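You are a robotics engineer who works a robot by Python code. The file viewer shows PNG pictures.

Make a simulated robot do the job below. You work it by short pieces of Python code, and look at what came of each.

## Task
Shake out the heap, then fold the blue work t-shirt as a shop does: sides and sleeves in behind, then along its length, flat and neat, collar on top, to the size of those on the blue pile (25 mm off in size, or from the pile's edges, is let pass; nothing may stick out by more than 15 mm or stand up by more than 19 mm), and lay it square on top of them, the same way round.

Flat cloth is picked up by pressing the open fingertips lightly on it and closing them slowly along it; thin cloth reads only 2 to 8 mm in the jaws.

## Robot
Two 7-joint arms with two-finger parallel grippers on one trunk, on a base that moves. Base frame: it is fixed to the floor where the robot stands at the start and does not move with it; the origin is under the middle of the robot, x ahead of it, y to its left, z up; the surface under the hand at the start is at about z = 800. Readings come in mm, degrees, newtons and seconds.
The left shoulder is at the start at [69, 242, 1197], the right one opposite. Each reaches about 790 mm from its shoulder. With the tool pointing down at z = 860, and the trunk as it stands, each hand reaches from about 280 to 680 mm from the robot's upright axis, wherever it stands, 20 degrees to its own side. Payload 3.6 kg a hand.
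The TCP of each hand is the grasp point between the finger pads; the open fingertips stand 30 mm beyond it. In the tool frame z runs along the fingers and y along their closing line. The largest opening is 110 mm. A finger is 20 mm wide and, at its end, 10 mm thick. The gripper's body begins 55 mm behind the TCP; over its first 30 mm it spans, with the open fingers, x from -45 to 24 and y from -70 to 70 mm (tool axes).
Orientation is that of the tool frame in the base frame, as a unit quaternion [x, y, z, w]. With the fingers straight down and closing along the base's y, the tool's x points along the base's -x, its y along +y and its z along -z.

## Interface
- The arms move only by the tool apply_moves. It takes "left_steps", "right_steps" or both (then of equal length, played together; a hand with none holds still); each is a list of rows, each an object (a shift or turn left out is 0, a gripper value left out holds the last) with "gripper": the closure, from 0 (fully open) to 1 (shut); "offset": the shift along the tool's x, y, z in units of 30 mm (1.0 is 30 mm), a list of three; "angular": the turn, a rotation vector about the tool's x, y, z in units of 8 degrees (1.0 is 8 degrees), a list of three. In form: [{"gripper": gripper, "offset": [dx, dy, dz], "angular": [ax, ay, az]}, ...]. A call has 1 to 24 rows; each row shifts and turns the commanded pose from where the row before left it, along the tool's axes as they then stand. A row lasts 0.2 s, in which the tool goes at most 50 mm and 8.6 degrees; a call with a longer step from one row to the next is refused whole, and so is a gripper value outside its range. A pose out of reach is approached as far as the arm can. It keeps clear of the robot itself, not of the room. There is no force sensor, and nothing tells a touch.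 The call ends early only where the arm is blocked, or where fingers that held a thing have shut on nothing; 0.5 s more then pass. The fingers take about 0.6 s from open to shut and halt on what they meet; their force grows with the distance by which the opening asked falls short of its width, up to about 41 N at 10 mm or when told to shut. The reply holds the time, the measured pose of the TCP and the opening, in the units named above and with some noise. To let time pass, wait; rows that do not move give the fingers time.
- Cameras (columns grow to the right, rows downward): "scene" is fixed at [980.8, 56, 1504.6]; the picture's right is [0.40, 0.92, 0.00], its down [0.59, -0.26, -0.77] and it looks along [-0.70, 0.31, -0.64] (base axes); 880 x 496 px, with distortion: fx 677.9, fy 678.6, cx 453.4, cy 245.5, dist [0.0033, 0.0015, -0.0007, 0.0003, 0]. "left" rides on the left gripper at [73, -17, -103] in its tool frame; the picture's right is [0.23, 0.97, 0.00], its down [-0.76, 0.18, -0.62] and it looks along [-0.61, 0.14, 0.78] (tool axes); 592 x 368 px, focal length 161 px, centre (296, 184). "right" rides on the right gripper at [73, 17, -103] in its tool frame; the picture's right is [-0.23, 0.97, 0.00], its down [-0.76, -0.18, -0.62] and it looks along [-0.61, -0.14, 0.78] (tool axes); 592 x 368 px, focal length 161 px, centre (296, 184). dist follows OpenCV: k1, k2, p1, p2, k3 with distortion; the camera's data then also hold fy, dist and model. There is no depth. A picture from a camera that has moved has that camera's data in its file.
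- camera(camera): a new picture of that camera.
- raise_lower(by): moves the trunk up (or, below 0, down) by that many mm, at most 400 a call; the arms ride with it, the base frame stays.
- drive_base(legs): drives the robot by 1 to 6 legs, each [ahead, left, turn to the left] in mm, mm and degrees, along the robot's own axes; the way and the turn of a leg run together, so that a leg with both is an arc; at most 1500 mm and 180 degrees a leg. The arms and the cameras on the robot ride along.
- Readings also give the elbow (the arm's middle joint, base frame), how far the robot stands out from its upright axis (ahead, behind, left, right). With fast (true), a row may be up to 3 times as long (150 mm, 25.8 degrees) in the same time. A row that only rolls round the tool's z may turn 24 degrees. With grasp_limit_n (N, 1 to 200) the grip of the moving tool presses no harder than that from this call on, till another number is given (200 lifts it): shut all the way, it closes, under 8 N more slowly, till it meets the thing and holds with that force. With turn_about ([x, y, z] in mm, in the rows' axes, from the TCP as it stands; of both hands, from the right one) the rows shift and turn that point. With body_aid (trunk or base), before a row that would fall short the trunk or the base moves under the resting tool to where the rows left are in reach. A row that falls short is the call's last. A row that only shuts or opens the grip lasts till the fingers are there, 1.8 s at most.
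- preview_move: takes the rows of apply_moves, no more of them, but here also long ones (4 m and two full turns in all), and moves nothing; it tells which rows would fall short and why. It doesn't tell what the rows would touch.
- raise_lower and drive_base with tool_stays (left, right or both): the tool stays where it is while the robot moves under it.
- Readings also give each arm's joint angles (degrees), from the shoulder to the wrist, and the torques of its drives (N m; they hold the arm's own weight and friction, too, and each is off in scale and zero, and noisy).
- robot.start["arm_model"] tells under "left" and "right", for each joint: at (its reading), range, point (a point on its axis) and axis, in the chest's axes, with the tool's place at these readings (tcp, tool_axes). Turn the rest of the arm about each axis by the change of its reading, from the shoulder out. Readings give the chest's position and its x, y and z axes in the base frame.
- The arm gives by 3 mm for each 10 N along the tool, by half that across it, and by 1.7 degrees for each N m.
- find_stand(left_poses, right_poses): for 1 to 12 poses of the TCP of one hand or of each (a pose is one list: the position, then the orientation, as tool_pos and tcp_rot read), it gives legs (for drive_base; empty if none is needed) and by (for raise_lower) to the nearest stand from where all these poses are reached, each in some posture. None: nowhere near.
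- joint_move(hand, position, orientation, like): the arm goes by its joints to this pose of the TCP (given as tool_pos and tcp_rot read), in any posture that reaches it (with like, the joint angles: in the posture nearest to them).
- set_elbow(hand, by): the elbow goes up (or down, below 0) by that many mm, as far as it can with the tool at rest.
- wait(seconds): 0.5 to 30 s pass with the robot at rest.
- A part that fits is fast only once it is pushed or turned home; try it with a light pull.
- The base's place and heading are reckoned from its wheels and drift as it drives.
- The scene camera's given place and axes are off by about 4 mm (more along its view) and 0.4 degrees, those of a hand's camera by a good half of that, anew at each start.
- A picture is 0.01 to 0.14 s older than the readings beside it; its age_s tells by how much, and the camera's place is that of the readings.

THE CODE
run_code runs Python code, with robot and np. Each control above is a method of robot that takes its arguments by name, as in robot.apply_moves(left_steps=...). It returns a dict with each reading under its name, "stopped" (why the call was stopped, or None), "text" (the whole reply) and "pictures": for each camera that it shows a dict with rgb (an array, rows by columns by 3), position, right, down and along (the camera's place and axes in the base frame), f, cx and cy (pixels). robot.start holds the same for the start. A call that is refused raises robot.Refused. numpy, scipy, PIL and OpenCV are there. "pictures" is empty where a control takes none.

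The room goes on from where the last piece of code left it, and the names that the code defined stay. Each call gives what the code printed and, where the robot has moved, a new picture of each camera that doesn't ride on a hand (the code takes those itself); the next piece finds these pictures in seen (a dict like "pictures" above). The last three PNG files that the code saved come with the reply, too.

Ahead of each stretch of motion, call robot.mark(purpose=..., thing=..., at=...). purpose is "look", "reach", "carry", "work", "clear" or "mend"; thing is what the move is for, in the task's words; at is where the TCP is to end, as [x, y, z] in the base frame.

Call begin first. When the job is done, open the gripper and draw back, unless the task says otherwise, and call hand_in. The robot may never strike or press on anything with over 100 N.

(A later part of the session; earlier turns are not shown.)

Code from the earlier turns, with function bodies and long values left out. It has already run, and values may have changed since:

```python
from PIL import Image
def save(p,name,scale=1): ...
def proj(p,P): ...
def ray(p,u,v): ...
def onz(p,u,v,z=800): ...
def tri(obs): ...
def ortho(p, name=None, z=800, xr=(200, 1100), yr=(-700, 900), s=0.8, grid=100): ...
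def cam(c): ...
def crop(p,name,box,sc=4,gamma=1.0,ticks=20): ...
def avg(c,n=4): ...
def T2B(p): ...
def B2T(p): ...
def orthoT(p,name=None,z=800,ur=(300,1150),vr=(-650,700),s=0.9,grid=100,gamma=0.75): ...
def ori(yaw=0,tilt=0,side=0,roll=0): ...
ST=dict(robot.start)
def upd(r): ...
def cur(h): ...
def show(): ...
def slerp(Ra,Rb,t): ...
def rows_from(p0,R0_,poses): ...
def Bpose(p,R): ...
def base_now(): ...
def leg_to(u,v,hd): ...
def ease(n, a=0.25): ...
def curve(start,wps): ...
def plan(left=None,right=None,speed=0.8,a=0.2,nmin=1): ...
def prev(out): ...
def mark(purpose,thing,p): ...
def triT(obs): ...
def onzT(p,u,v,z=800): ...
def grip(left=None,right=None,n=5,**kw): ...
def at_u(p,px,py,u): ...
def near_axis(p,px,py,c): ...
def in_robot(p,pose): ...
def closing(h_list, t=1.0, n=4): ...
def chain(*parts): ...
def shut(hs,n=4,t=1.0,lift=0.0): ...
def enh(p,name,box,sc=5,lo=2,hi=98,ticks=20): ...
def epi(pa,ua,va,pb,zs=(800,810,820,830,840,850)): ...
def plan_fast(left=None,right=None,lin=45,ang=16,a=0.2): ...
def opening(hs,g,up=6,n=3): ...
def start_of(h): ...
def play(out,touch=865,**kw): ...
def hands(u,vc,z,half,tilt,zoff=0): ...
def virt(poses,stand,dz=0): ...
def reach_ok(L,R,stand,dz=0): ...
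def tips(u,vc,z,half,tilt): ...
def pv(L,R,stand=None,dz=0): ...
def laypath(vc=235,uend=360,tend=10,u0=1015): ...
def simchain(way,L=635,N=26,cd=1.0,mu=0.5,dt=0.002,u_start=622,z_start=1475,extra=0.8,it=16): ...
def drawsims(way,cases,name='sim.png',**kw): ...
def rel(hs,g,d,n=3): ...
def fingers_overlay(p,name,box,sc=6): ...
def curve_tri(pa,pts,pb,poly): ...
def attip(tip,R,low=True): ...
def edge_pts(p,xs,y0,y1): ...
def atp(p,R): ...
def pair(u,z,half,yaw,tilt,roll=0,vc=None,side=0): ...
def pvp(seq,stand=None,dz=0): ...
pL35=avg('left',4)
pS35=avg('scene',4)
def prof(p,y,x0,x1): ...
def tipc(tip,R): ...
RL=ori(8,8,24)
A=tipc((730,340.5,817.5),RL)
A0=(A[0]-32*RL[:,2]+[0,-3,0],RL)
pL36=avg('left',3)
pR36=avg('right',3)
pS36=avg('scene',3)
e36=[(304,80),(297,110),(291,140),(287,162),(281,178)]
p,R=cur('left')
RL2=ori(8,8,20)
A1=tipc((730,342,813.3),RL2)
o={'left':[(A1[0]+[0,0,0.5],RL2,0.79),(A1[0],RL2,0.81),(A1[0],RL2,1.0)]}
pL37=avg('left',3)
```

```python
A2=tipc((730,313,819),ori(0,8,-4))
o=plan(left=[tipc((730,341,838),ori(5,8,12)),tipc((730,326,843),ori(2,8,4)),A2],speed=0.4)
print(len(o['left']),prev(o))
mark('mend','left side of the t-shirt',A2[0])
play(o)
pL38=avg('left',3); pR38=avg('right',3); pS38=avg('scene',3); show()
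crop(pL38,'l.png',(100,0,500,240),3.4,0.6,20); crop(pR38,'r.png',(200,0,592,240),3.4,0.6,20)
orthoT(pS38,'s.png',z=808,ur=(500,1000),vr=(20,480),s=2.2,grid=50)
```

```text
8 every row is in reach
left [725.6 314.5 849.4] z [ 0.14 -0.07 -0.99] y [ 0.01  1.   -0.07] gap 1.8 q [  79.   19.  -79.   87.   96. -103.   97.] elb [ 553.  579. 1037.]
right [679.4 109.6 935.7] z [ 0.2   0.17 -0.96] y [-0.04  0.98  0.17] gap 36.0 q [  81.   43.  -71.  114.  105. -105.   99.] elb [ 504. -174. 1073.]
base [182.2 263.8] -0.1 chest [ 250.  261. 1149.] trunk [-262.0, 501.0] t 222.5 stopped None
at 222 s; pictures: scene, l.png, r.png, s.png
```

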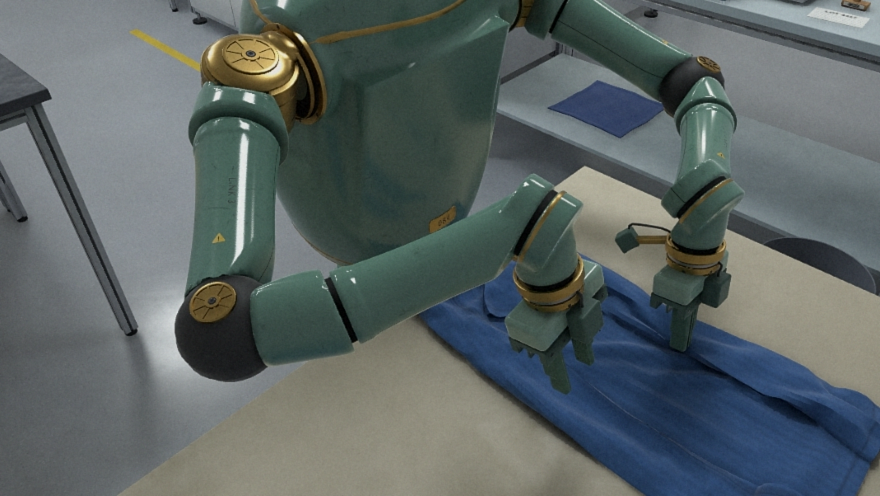

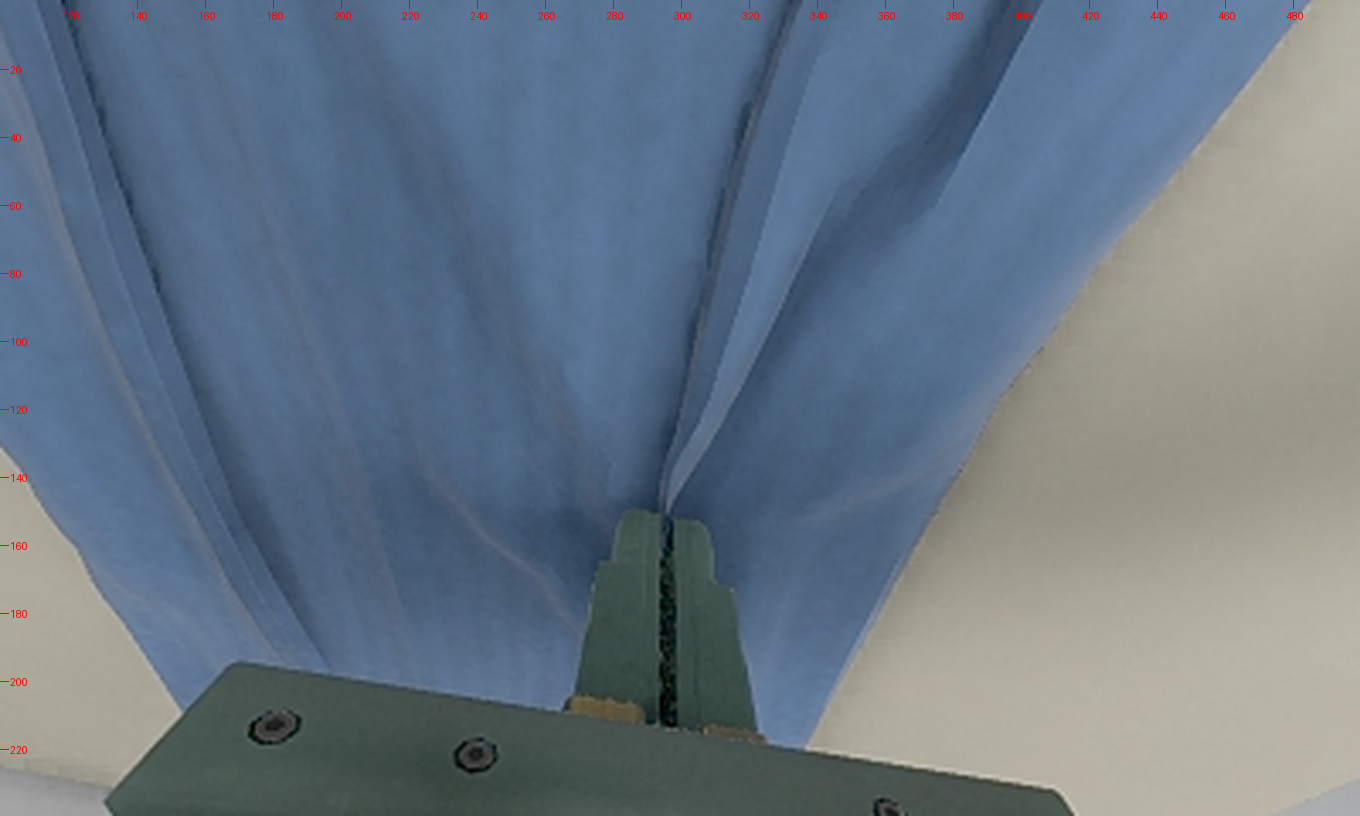

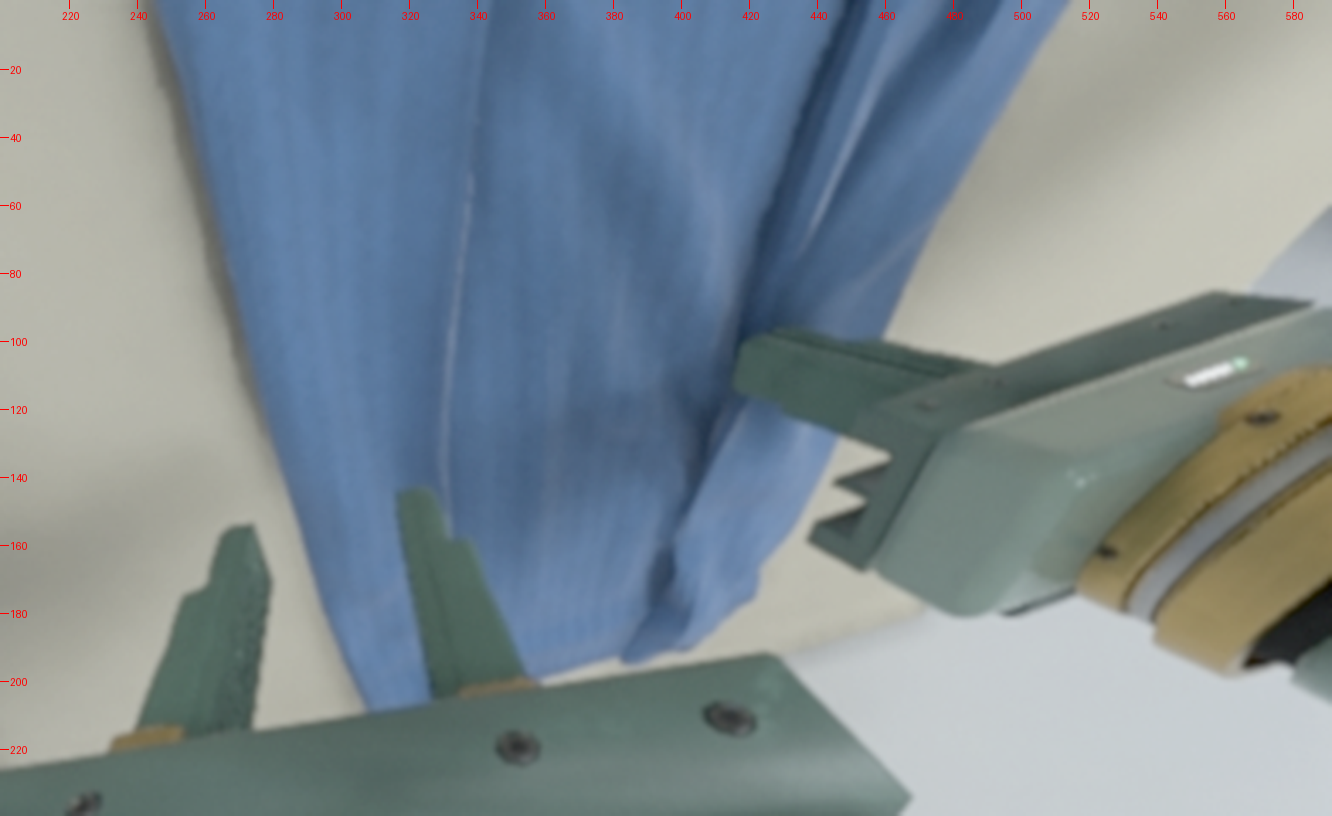

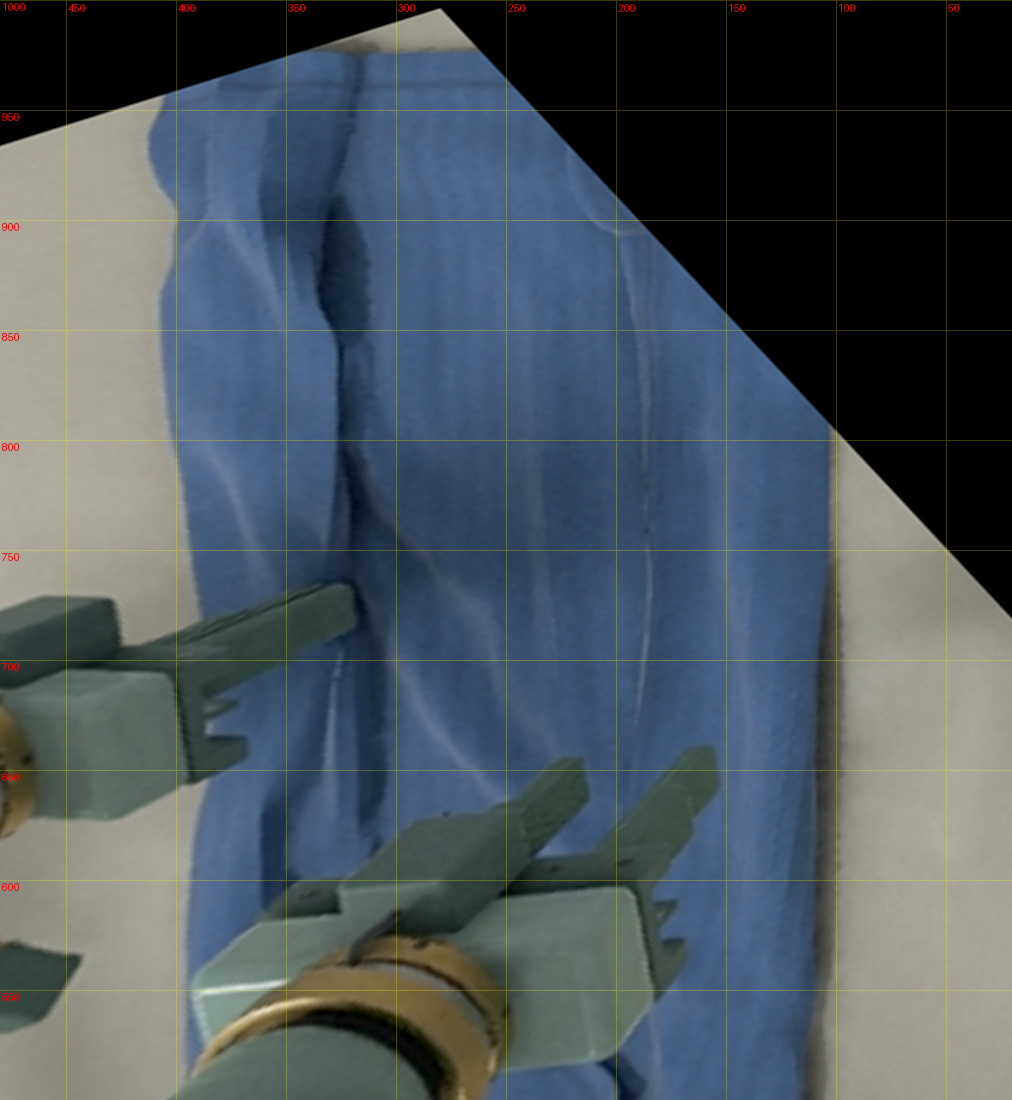

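```python
ptsR=[(334,80),(332,100),(330.5,120),(330,140),(331,155)]
ridge=[(100,10),(112,50),(125,90),(140,125),(160,160),(178,190)]
mid=[(113,5),(125,50),(137,90),(152,125),(168,158),(186,190)]
low=[(119,5),(133,50),(147,90),(160,122),(172,155),(193,190)]
for nm,poly in (('ridge',ridge),('mid',mid),('low',low)): print(nm,curve_tri(pR38,ptsR,pL38,poly))
crop(pL38,'l.png',(80,0,240,210),5.5,0.6,10)
print([onzT(pL38,x,y,810)[:2] for x,y in ((484,0),(430,68),(390,122),(360,178),(337,220))])
```

```text
ridge [([662.0, 184.0, 821.0], 0.7), ([684.0, 181.0, 822.0], 0.2), ([709.0, 178.0, 824.0], 0.6), ([742.0, 176.0, 824.0], 0.5), ([774.0, 177.0, 822.0], 0.5)]
mid [([664.0, 186.0, 815.0], 0.5), ([687.0, 183.0, 816.0], 0.5), ([714.0, 180.0, 816.0], 0.4), ([749.0, 179.0, 815.0], 0.1), ([780.0, 180.0, 815.0], 0.3)]
low [([666.0, 188.0, 812.0], 0.4), ([689.0, 185.0, 811.0], 0.2), ([718.0, 183.0, 810.0], 0.3), ([753.0, 181.0, 809.0], 0.2), ([786.0, 182.0, 809.0], 0.3)]
[array([613.3, 383.9]), array([643.3, 380.4]), array([680.3, 378.1]), array([742.1, 385.3]), array([826.8, 394.6])]
at 222 s; pictures: l.png
```

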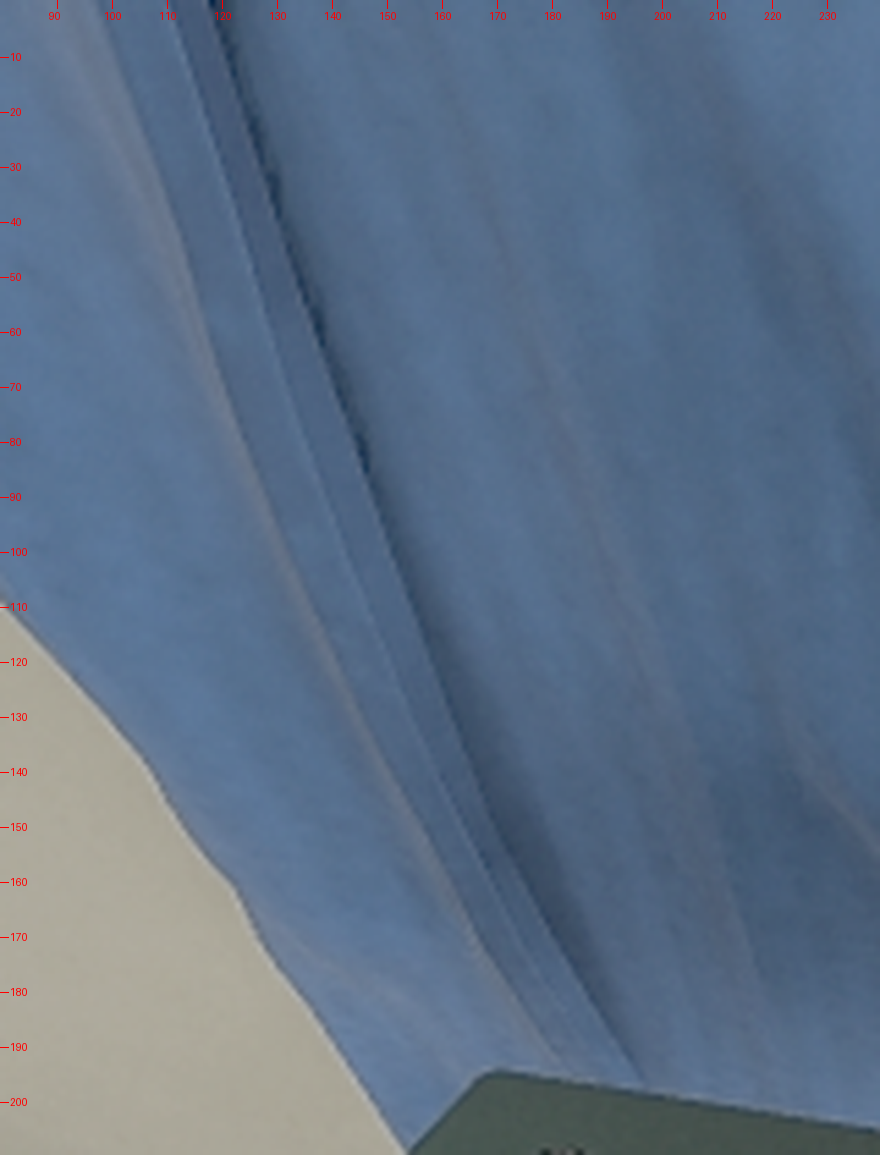

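```python
L0=start_of('left')
RR=ori(0,8,-3)
B=tipc((735,174.5,814.7),RR)
PLh=attip((905,395,862),ori(0,34))
o=chain(lambda:{'left':[(L0[0]+[0,0,1.5],L0[1],0.86),(L0[0]+[0,1,6],L0[1],0.84)]},
        lambda:plan(left=[(L0[0]+[15,12,45],ori(0,14,-6),0.8),(L0[0]+[100,60,60],ori(0,28,-3),0.7),(PLh[0],PLh[1],0.64)],
                    right=[(B[0]+[-20,-30,70],ori(0,10,4),0.74),(B[0]+[-3,-2,28],RR,0.77),(B[0],B[1],0.77)],speed=0.7))
print(len(o['left']),prev(o))
mark('mend','right side of the t-shirt',B[0])
play(o)
pL39=avg('left',3); pR39=avg('right',3); pS39=avg('scene',3); show()
crop(pL39,'l.png',(0,0,592,240),2.4,0.7,40); crop(pR39,'r.png',(200,60,400,220),6,0.6,20)
```

```text
8 every row is in reach
left [888.3 393.9 892.6] z [ 0.56 -0.01 -0.83] y [ 0.01  1.   -0.  ] gap 40.9 q [ 81.  19. -73.  67.  67. -81.  72.] elb [ 557.  578. 1051.]
right [731.5 176.4 844.4] z [ 0.14 -0.06 -0.99] y [ 0.01  1.   -0.06] gap 24.8 q [  80.   20.  -82.   86.   97. -108.   99.] elb [ 554.  -61. 1044.]
base [182.1 263.9] -0.1 chest [ 250.  261. 1149.] trunk [-262.0, 501.0] t 224.7 stopped None
at 225 s; pictures: scene, l.png, r.png
```

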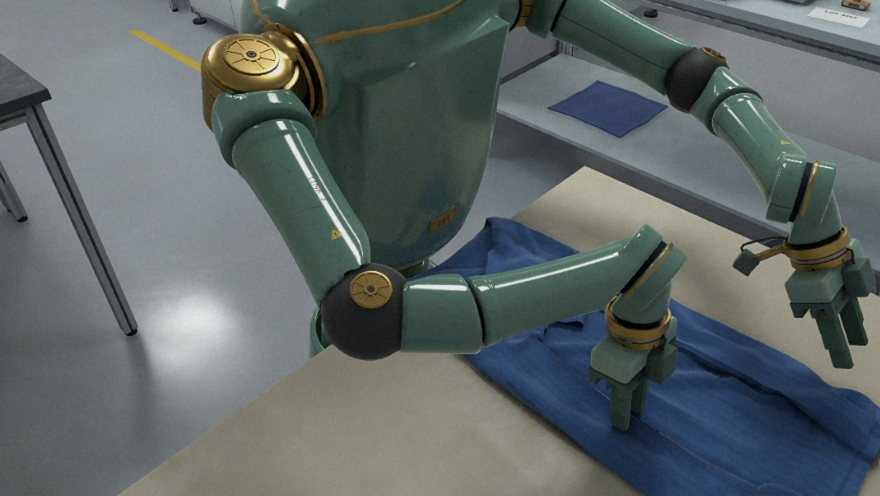

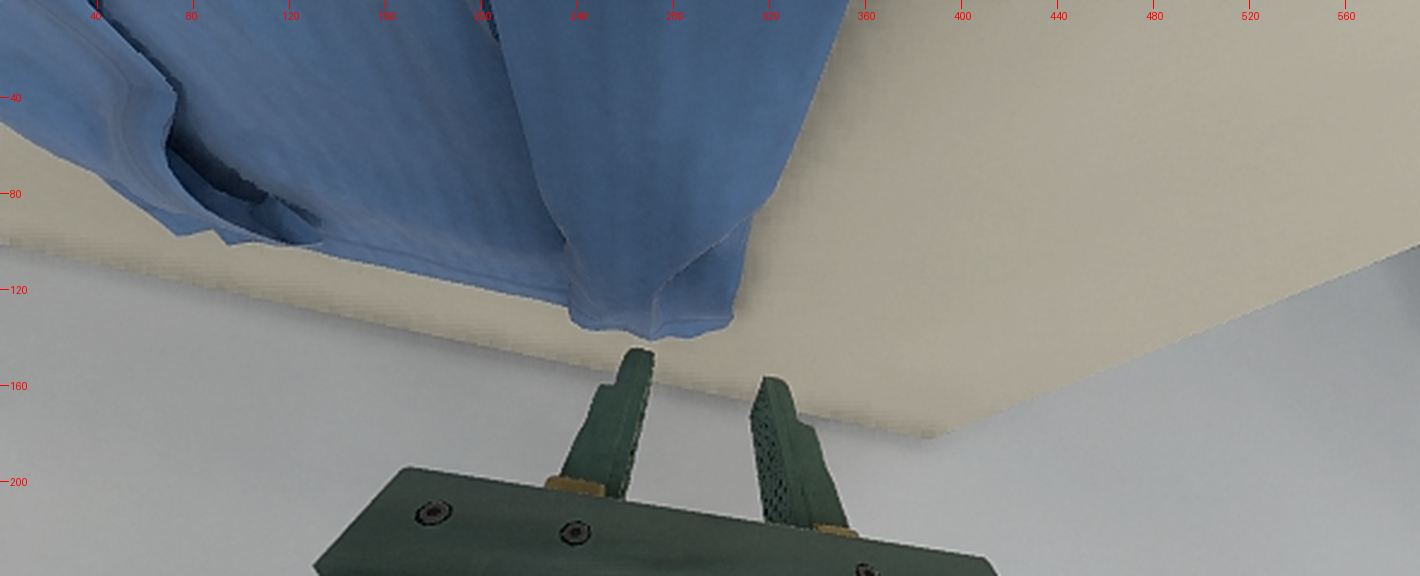

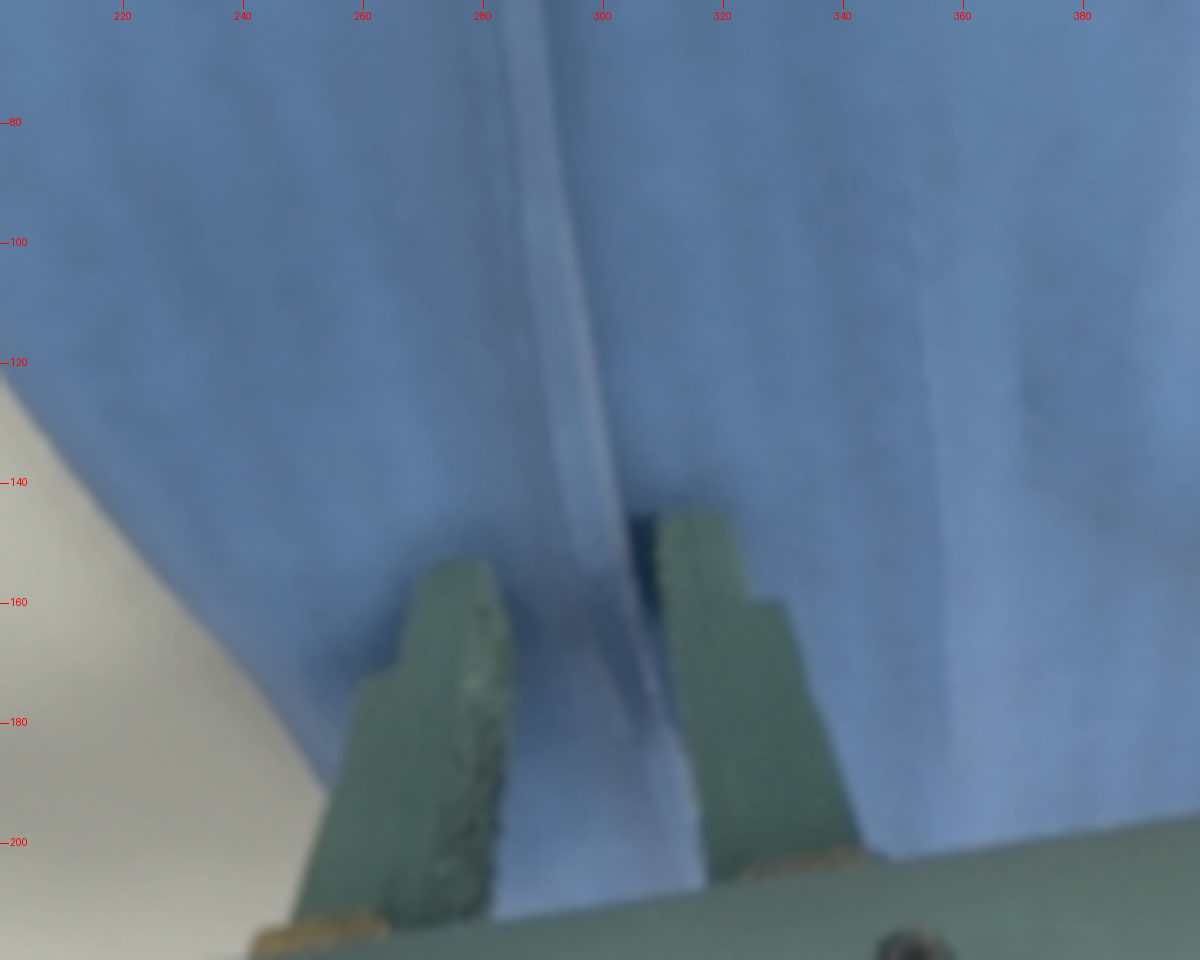

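```python
mark('mend','right side of the t-shirt',B[0])
play({'right':[(B[0]+[0,0,-0.8],RR,0.82),(B[0]+[0,0,-0.8],RR,1.0)]}); show()
if ST['right_finger_gap']>1.2:
    B2=tipc((735,198,820),ori(0,8,3))
    o=plan(right=[tipc((735,176,838),ori(0,8,-1)),tipc((735,188,841),ori(0,8,1)),B2],speed=0.4)
    mark('mend','right side of the t-shirt',B2[0])
    play(o)
pL40=avg('left',3); pR40=avg('right',3); pS40=avg('scene',3); show()
crop(pR40,'r.png',(100,0,500,240),3.4,0.6,20)
orthoT(pS40,'s.png',z=808,ur=(330,1000),vr=(20,480),s=1.9,grid=50)
```

```text
left [888.2 393.8 892.3] z [ 0.56 -0.01 -0.83] y [ 0.01  1.   -0.  ] gap 40.9 q [ 81.  19. -73.  67.  67. -81.  72.] elb [ 557.  578. 1051.]
right [731.1 176.4 843.2] z [ 0.14 -0.06 -0.99] y [ 0.01  1.   -0.06] gap 1.8 q [  80.   20.  -82.   86.   97. -108.   99.] elb [ 554.  -61. 1043.]
base [182.2 263.8] -0.1 chest [ 250.  261. 1149.] trunk [-262.0, 501.0] t 225.4 stopped None
left [888.1 393.9 892.5] z [ 0.56 -0.01 -0.83] y [ 0.01  1.   -0.  ] gap 40.9 q [ 81.  19. -73.  67.  67. -81.  72.] elb [ 557.  578. 1051.]
right [730.7 196.9 849. ] z [ 0.14  0.05 -0.99] y [-0.01  1.    0.05] gap 1.8 q [  79.   20.  -79.   86.   96. -104.   96.] elb [ 552.  -60. 1038.]
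base [182.2 263.8] -0.1 chest [ 250.  261. 1149.] trunk [-262.0, 501.0] t 226.7 stopped None
at 227 s; pictures: scene, r.png, s.png
```

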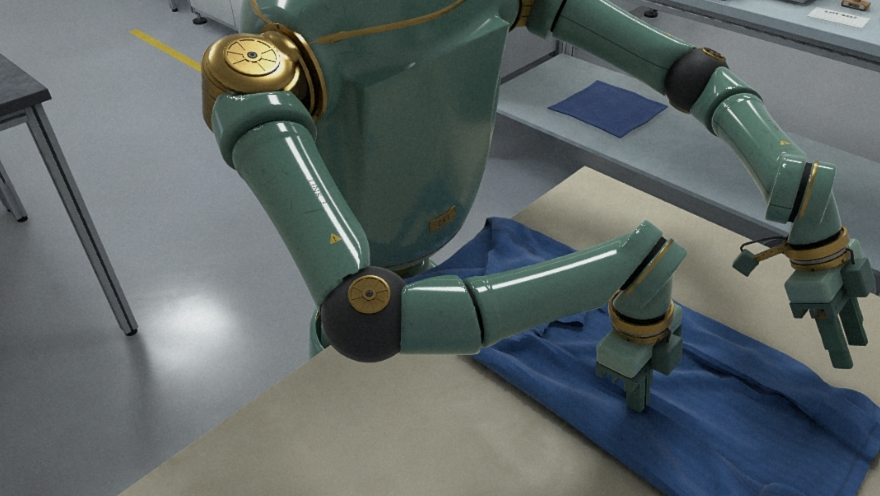

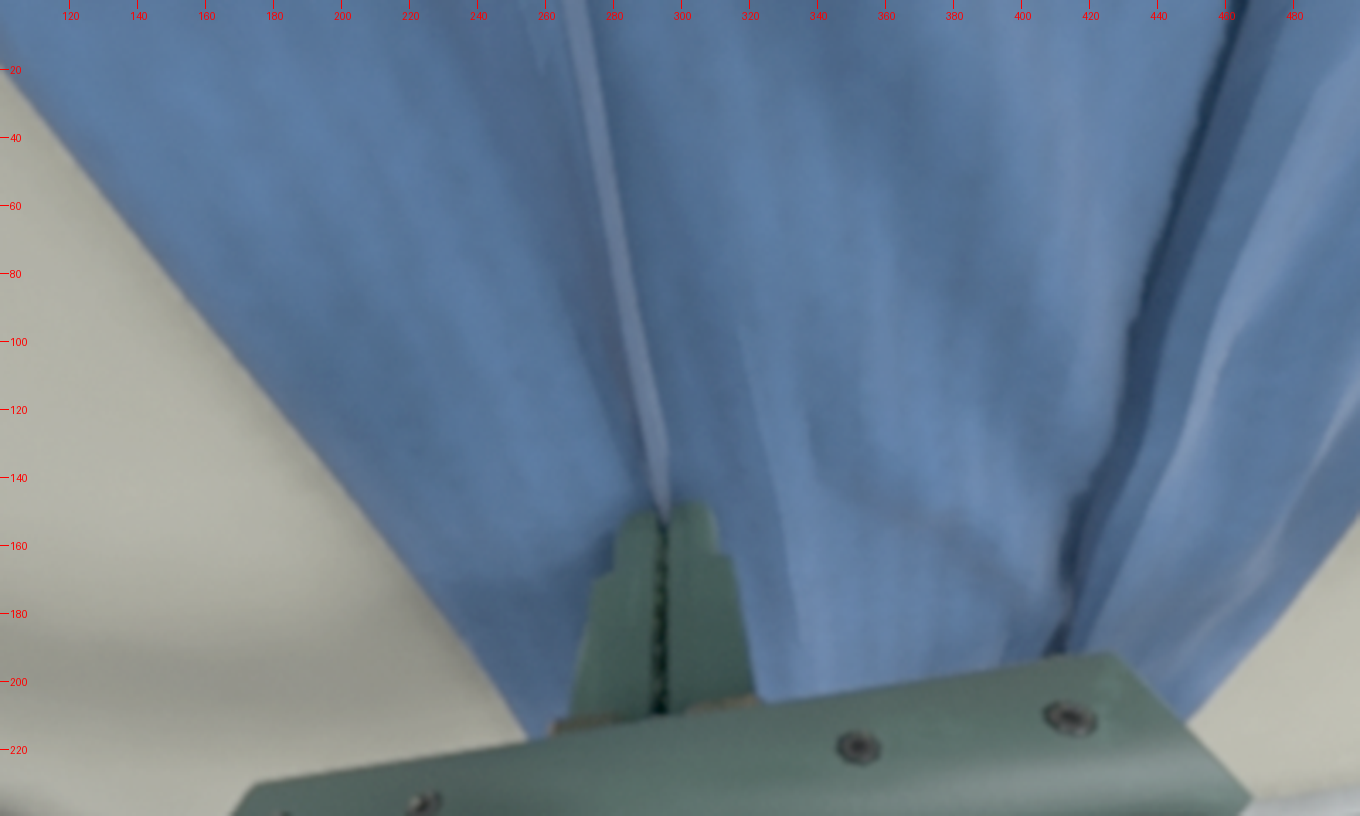

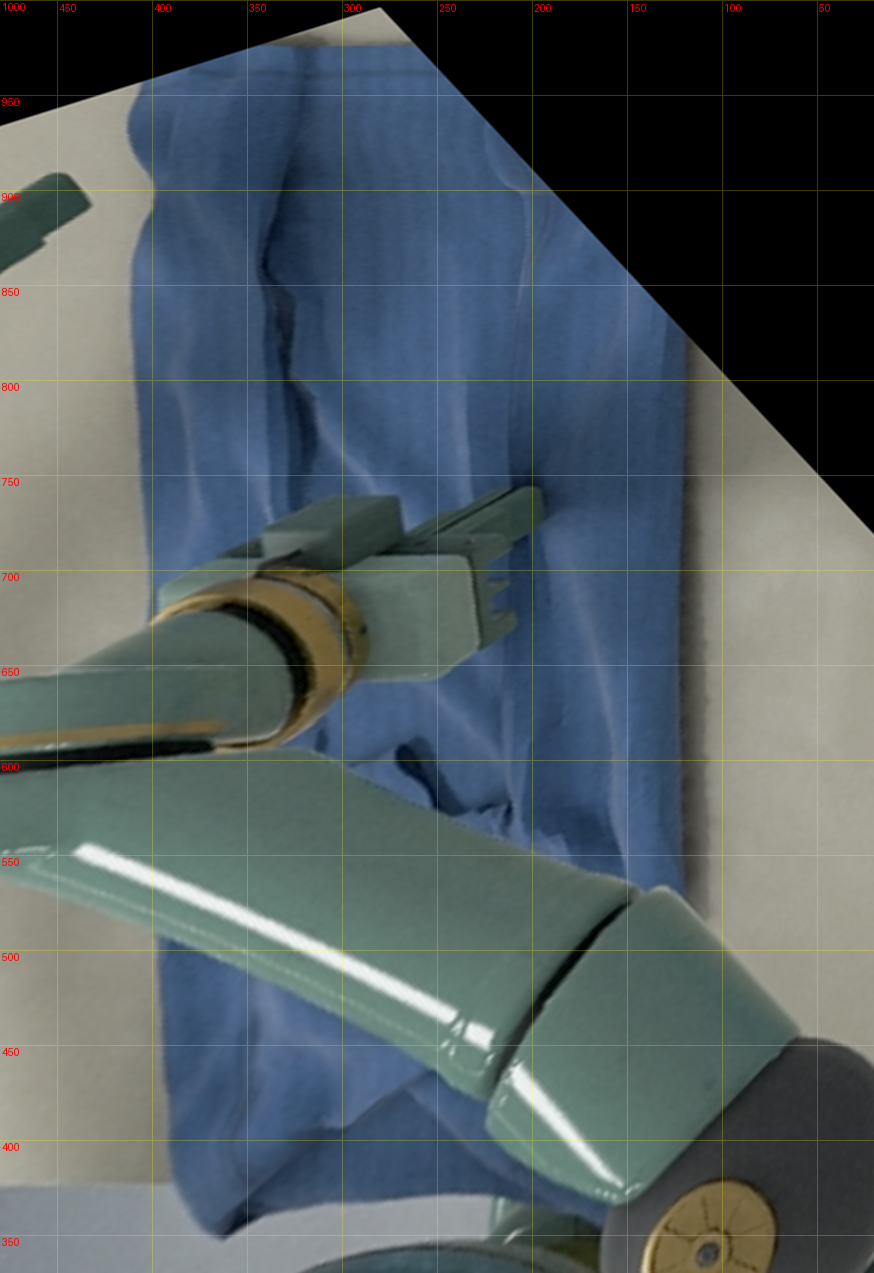

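```python
B3=tipc((735,206,815.5),ori(0,8,3))
PRh=attip((905,122,862),ori(0,34))
o=chain(lambda:plan(right=[B3],speed=0.3,nmin=2),
        lambda:{'right':[(B3[0]+[0,0,0.4],B3[1],0.88),(B3[0]+[0,0,3],B3[1],0.85)]},
        lambda:plan(right=[(B3[0]+[12,-6,42],ori(0,13,4),0.8),(B3[0]+[95,-55,62],ori(0,27,2),0.7),(PRh[0],PRh[1],0.64)],speed=0.75))
print(len(o['right']),prev(o))
mark('mend','right side of the t-shirt',B3[0])
play({'right':o['right'][:4]})
mark('reach','hem corners of the t-shirt',PRh[0])
play({'right':o['right'][4:]})
pL41=avg('left',4); pR41=avg('right',4); pS41=avg('scene',4); show()
orthoT(pL41,'a.png',z=808,ur=(800,1020),vr=(80,440),s=3,grid=50,gamma=0.65); orthoT(pR41,'b.png',z=811,ur=(800,1020),vr=(80,440),s=3,grid=50,gamma=0.65)
Image.fromarray(np.vstack([np.array(Image.open('a.png')),np.array(Image.open('b.png'))])).save('l.png')
crop(pR41,'r.png',(200,0,500,200),4.6,0.6,20)
orthoT(pS41,'s.png',z=808,ur=(330,1000),vr=(20,480),s=1.9,grid=50)
```

```text
10 every row is in reach
left [888.2 393.8 892.5] z [ 0.56 -0.01 -0.83] y [ 0.01  1.   -0.  ] gap 40.9 q [ 81.  19. -73.  67.  67. -81.  72.] elb [ 557.  578. 1051.]
right [888.9 121.5 892.6] z [ 0.56 -0.   -0.83] y [-0.    1.   -0.01] gap 38.1 q [ 81.  20. -73.  67.  67. -81.  72.] elb [ 557.  -61. 1052.]
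base [182.2 263.8] -0.1 chest [ 250.  261. 1149.] trunk [-262.0, 501.0] t 229.9 stopped None
at 230 s; pictures: scene, l.png, r.png, s.png
```

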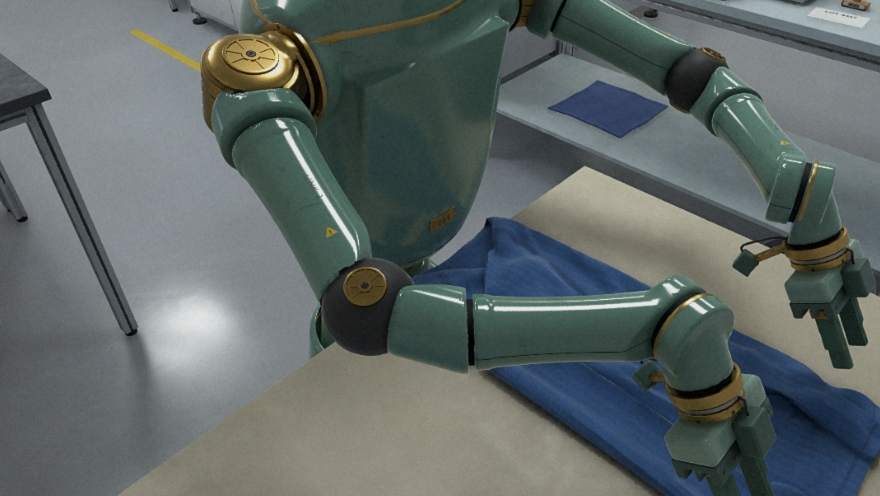

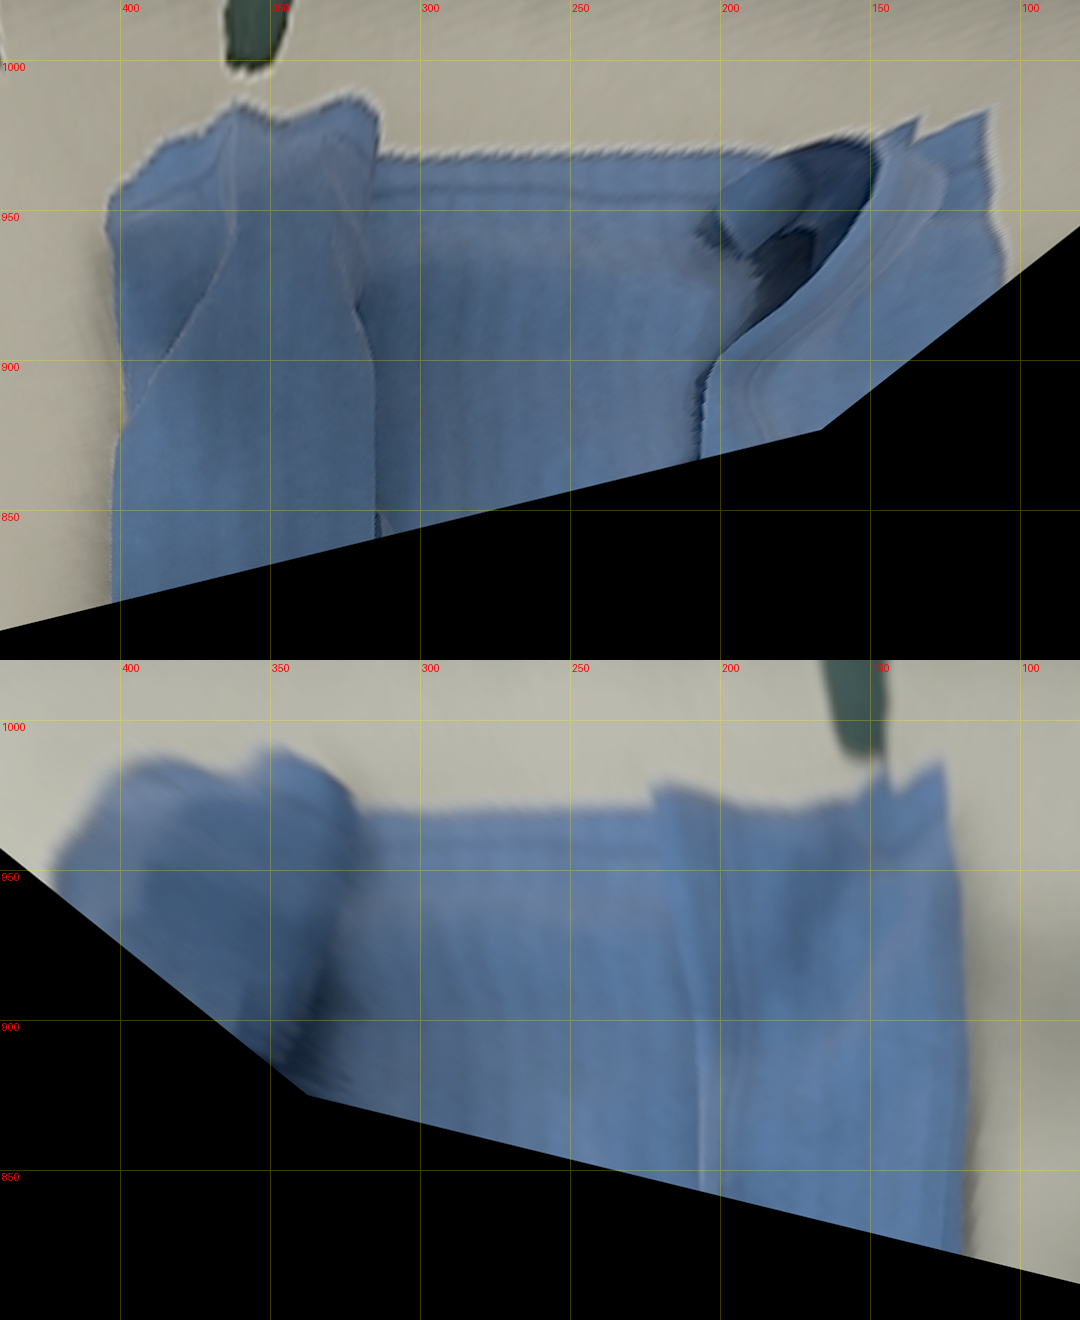

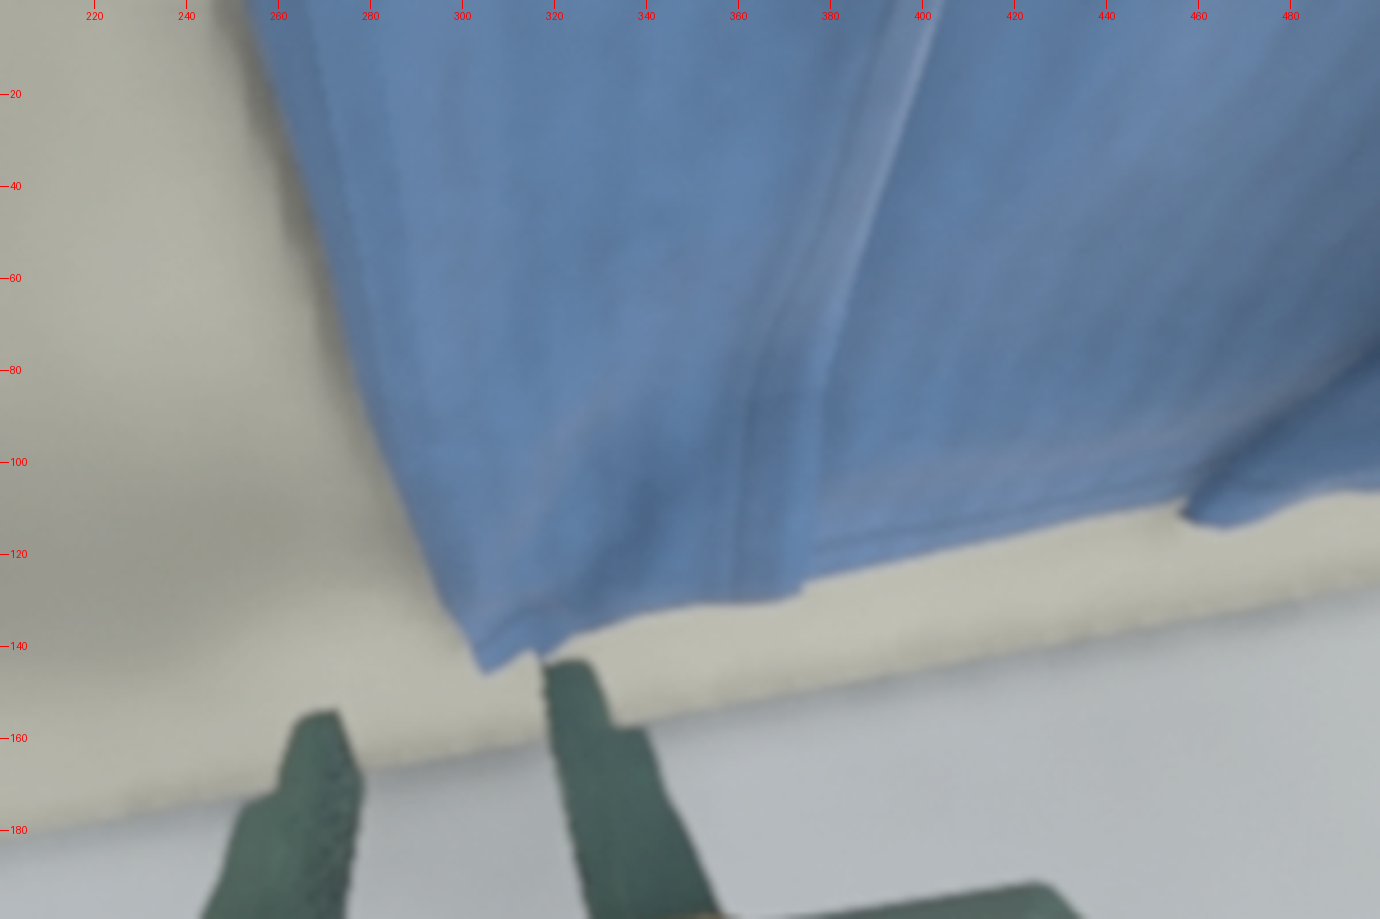

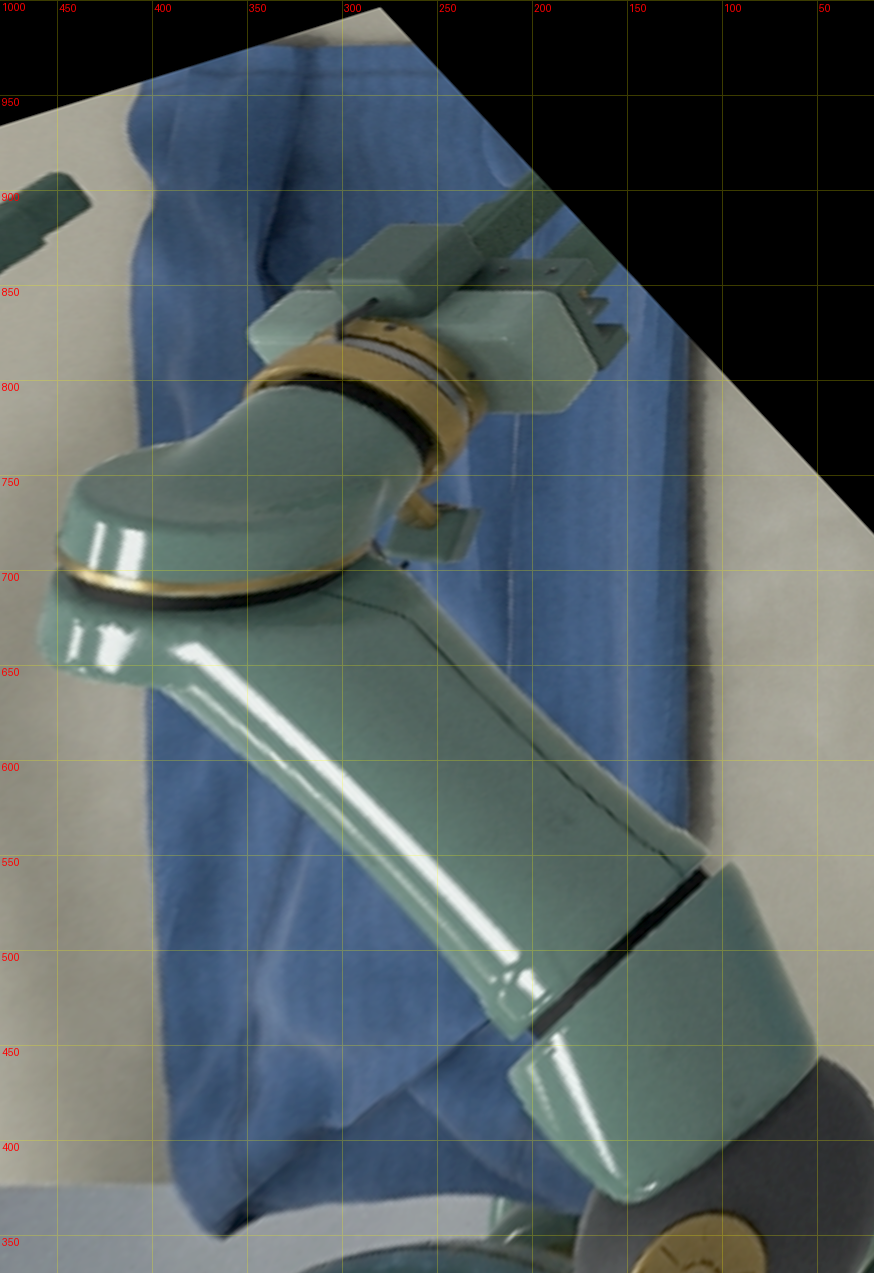

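```python
PL8=attip((946,390,804),ori(0,37)); PR8=attip((946,133,808),ori(0,37))
o=plan(left=[(PL8[0]+[-8,0,24],PL8[1],0.70),(PL8[0],PL8[1],0.70)],right=[(PR8[0]+[-8,-1,24],PR8[1],0.70),(PR8[0],PR8[1],0.70)],speed=0.4)
print(len(o['left']),prev(o))
mark('reach','hem corners of the t-shirt',PL8[0])
play(o)
pL42=avg('left',2); pR42=avg('right',2)
a=PL8[0]+[0,0,-0.3]; b=PR8[0]+[0,0,-0.3]
play({'left':[(a,PL8[1],0.8),(a,PL8[1],1.0)],'right':[(b,PR8[1],0.8),(b,PR8[1],1.0)]})
pL43=avg('left',3); pR43=avg('right',3); show()
def two(pa,pb,name,box,sc):
    crop(pa,'a.png',box,sc,0.6,20); crop(pb,'b.png',box,sc,0.6,20)
    Image.fromarray(np.hstack([np.array(Image.open('a.png')),np.array(Image.open('b.png'))])).save(name)
two(pL42,pL43,'l.png',(230,80,370,210),5); two(pR42,pR43,'r.png',(230,80,370,210),5)
```

```text
4 every row is in reach
left [928.2 390.2 834.2] z [ 0.6  0.  -0.8] y [-0.  1. -0.] gap 0.0 q [ 78.   9. -74.  44.  58. -62.  60.] elb [ 561.  524. 1035.]
right [927.9 133.2 838.1] z [ 0.6 -0.  -0.8] y [0. 1. 0.] gap 2.1 q [ 79.   9. -74.  45.  59. -63.  61.] elb [ 562.   -3. 1037.]
base [182.2 263.8] -0.1 chest [ 250.  261. 1149.] trunk [-262.0, 501.0] t 237.1 stopped None
at 237 s; pictures: scene, a.png, b.png, r.png
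```

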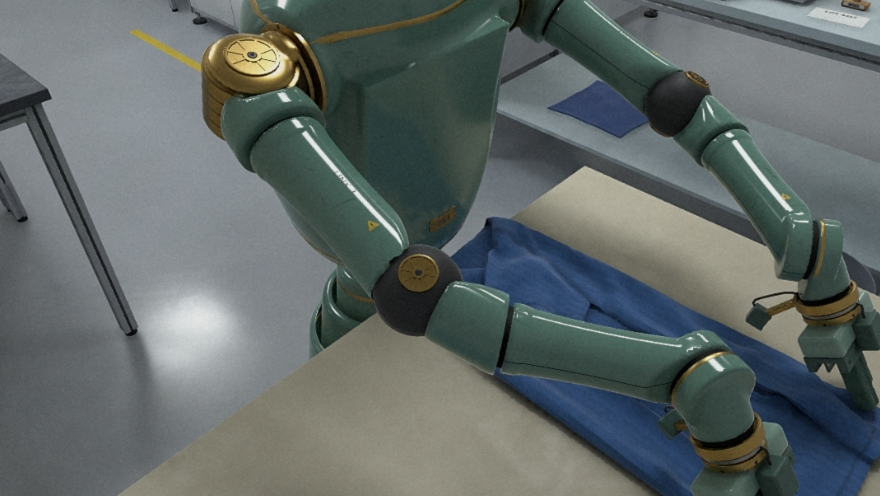

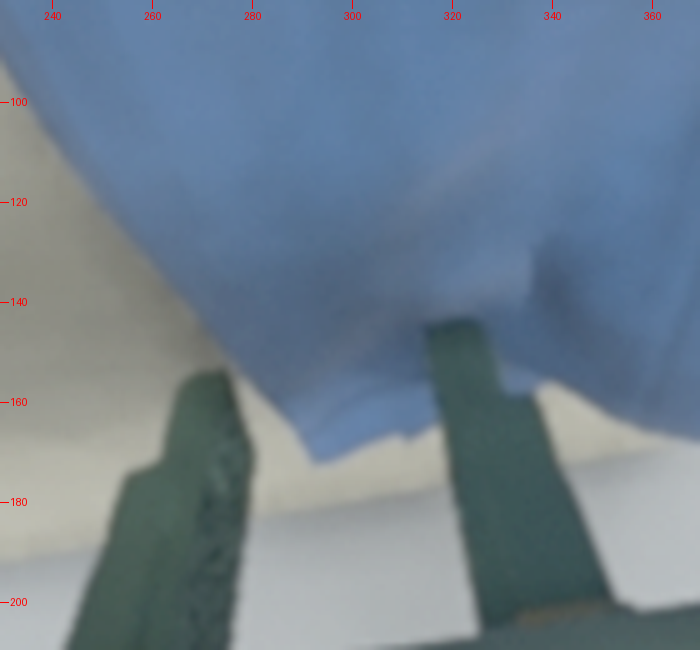

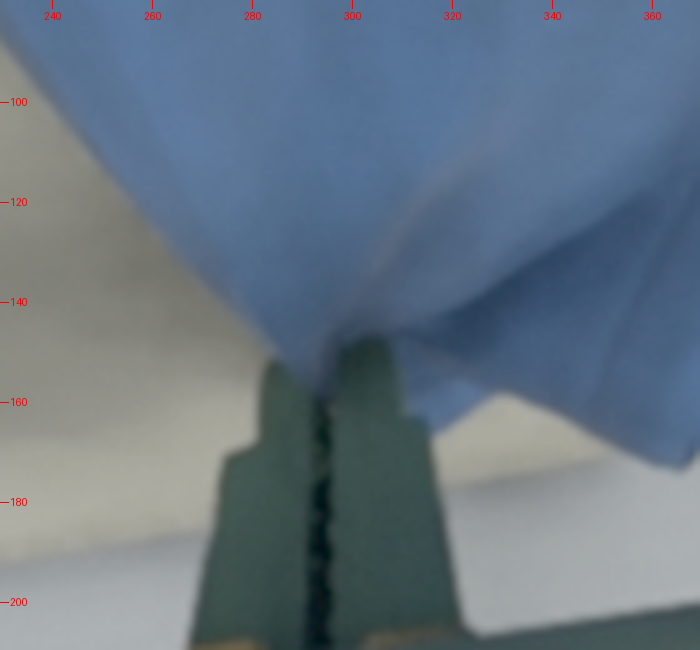

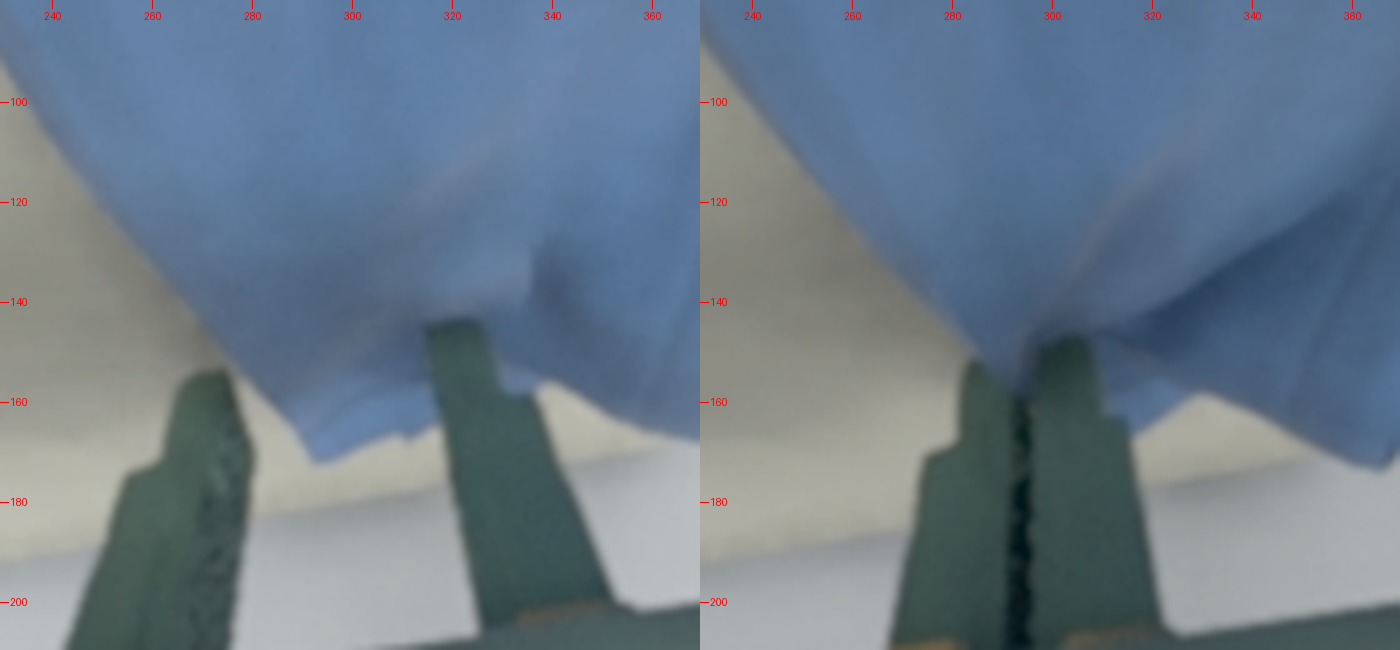

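```python
def two(pa,pb,name,box,sc):
    import io
    ims=[]
    for p in (pa,pb):
        b=io.BytesIO(); b.name='x.png'; crop(p,b,box,sc,0.6,20); b.seek(0); ims.append(np.array(Image.open(b)))
    Image.fromarray(np.hstack(ims)).save(name)
two(pL42,pL43,'l.png',(230,80,370,210),5)
crop(pR43,'r.png',(400,60,592,180),6,0.6,20)
```

```text
at 237 s; pictures: l.png, r.png
```

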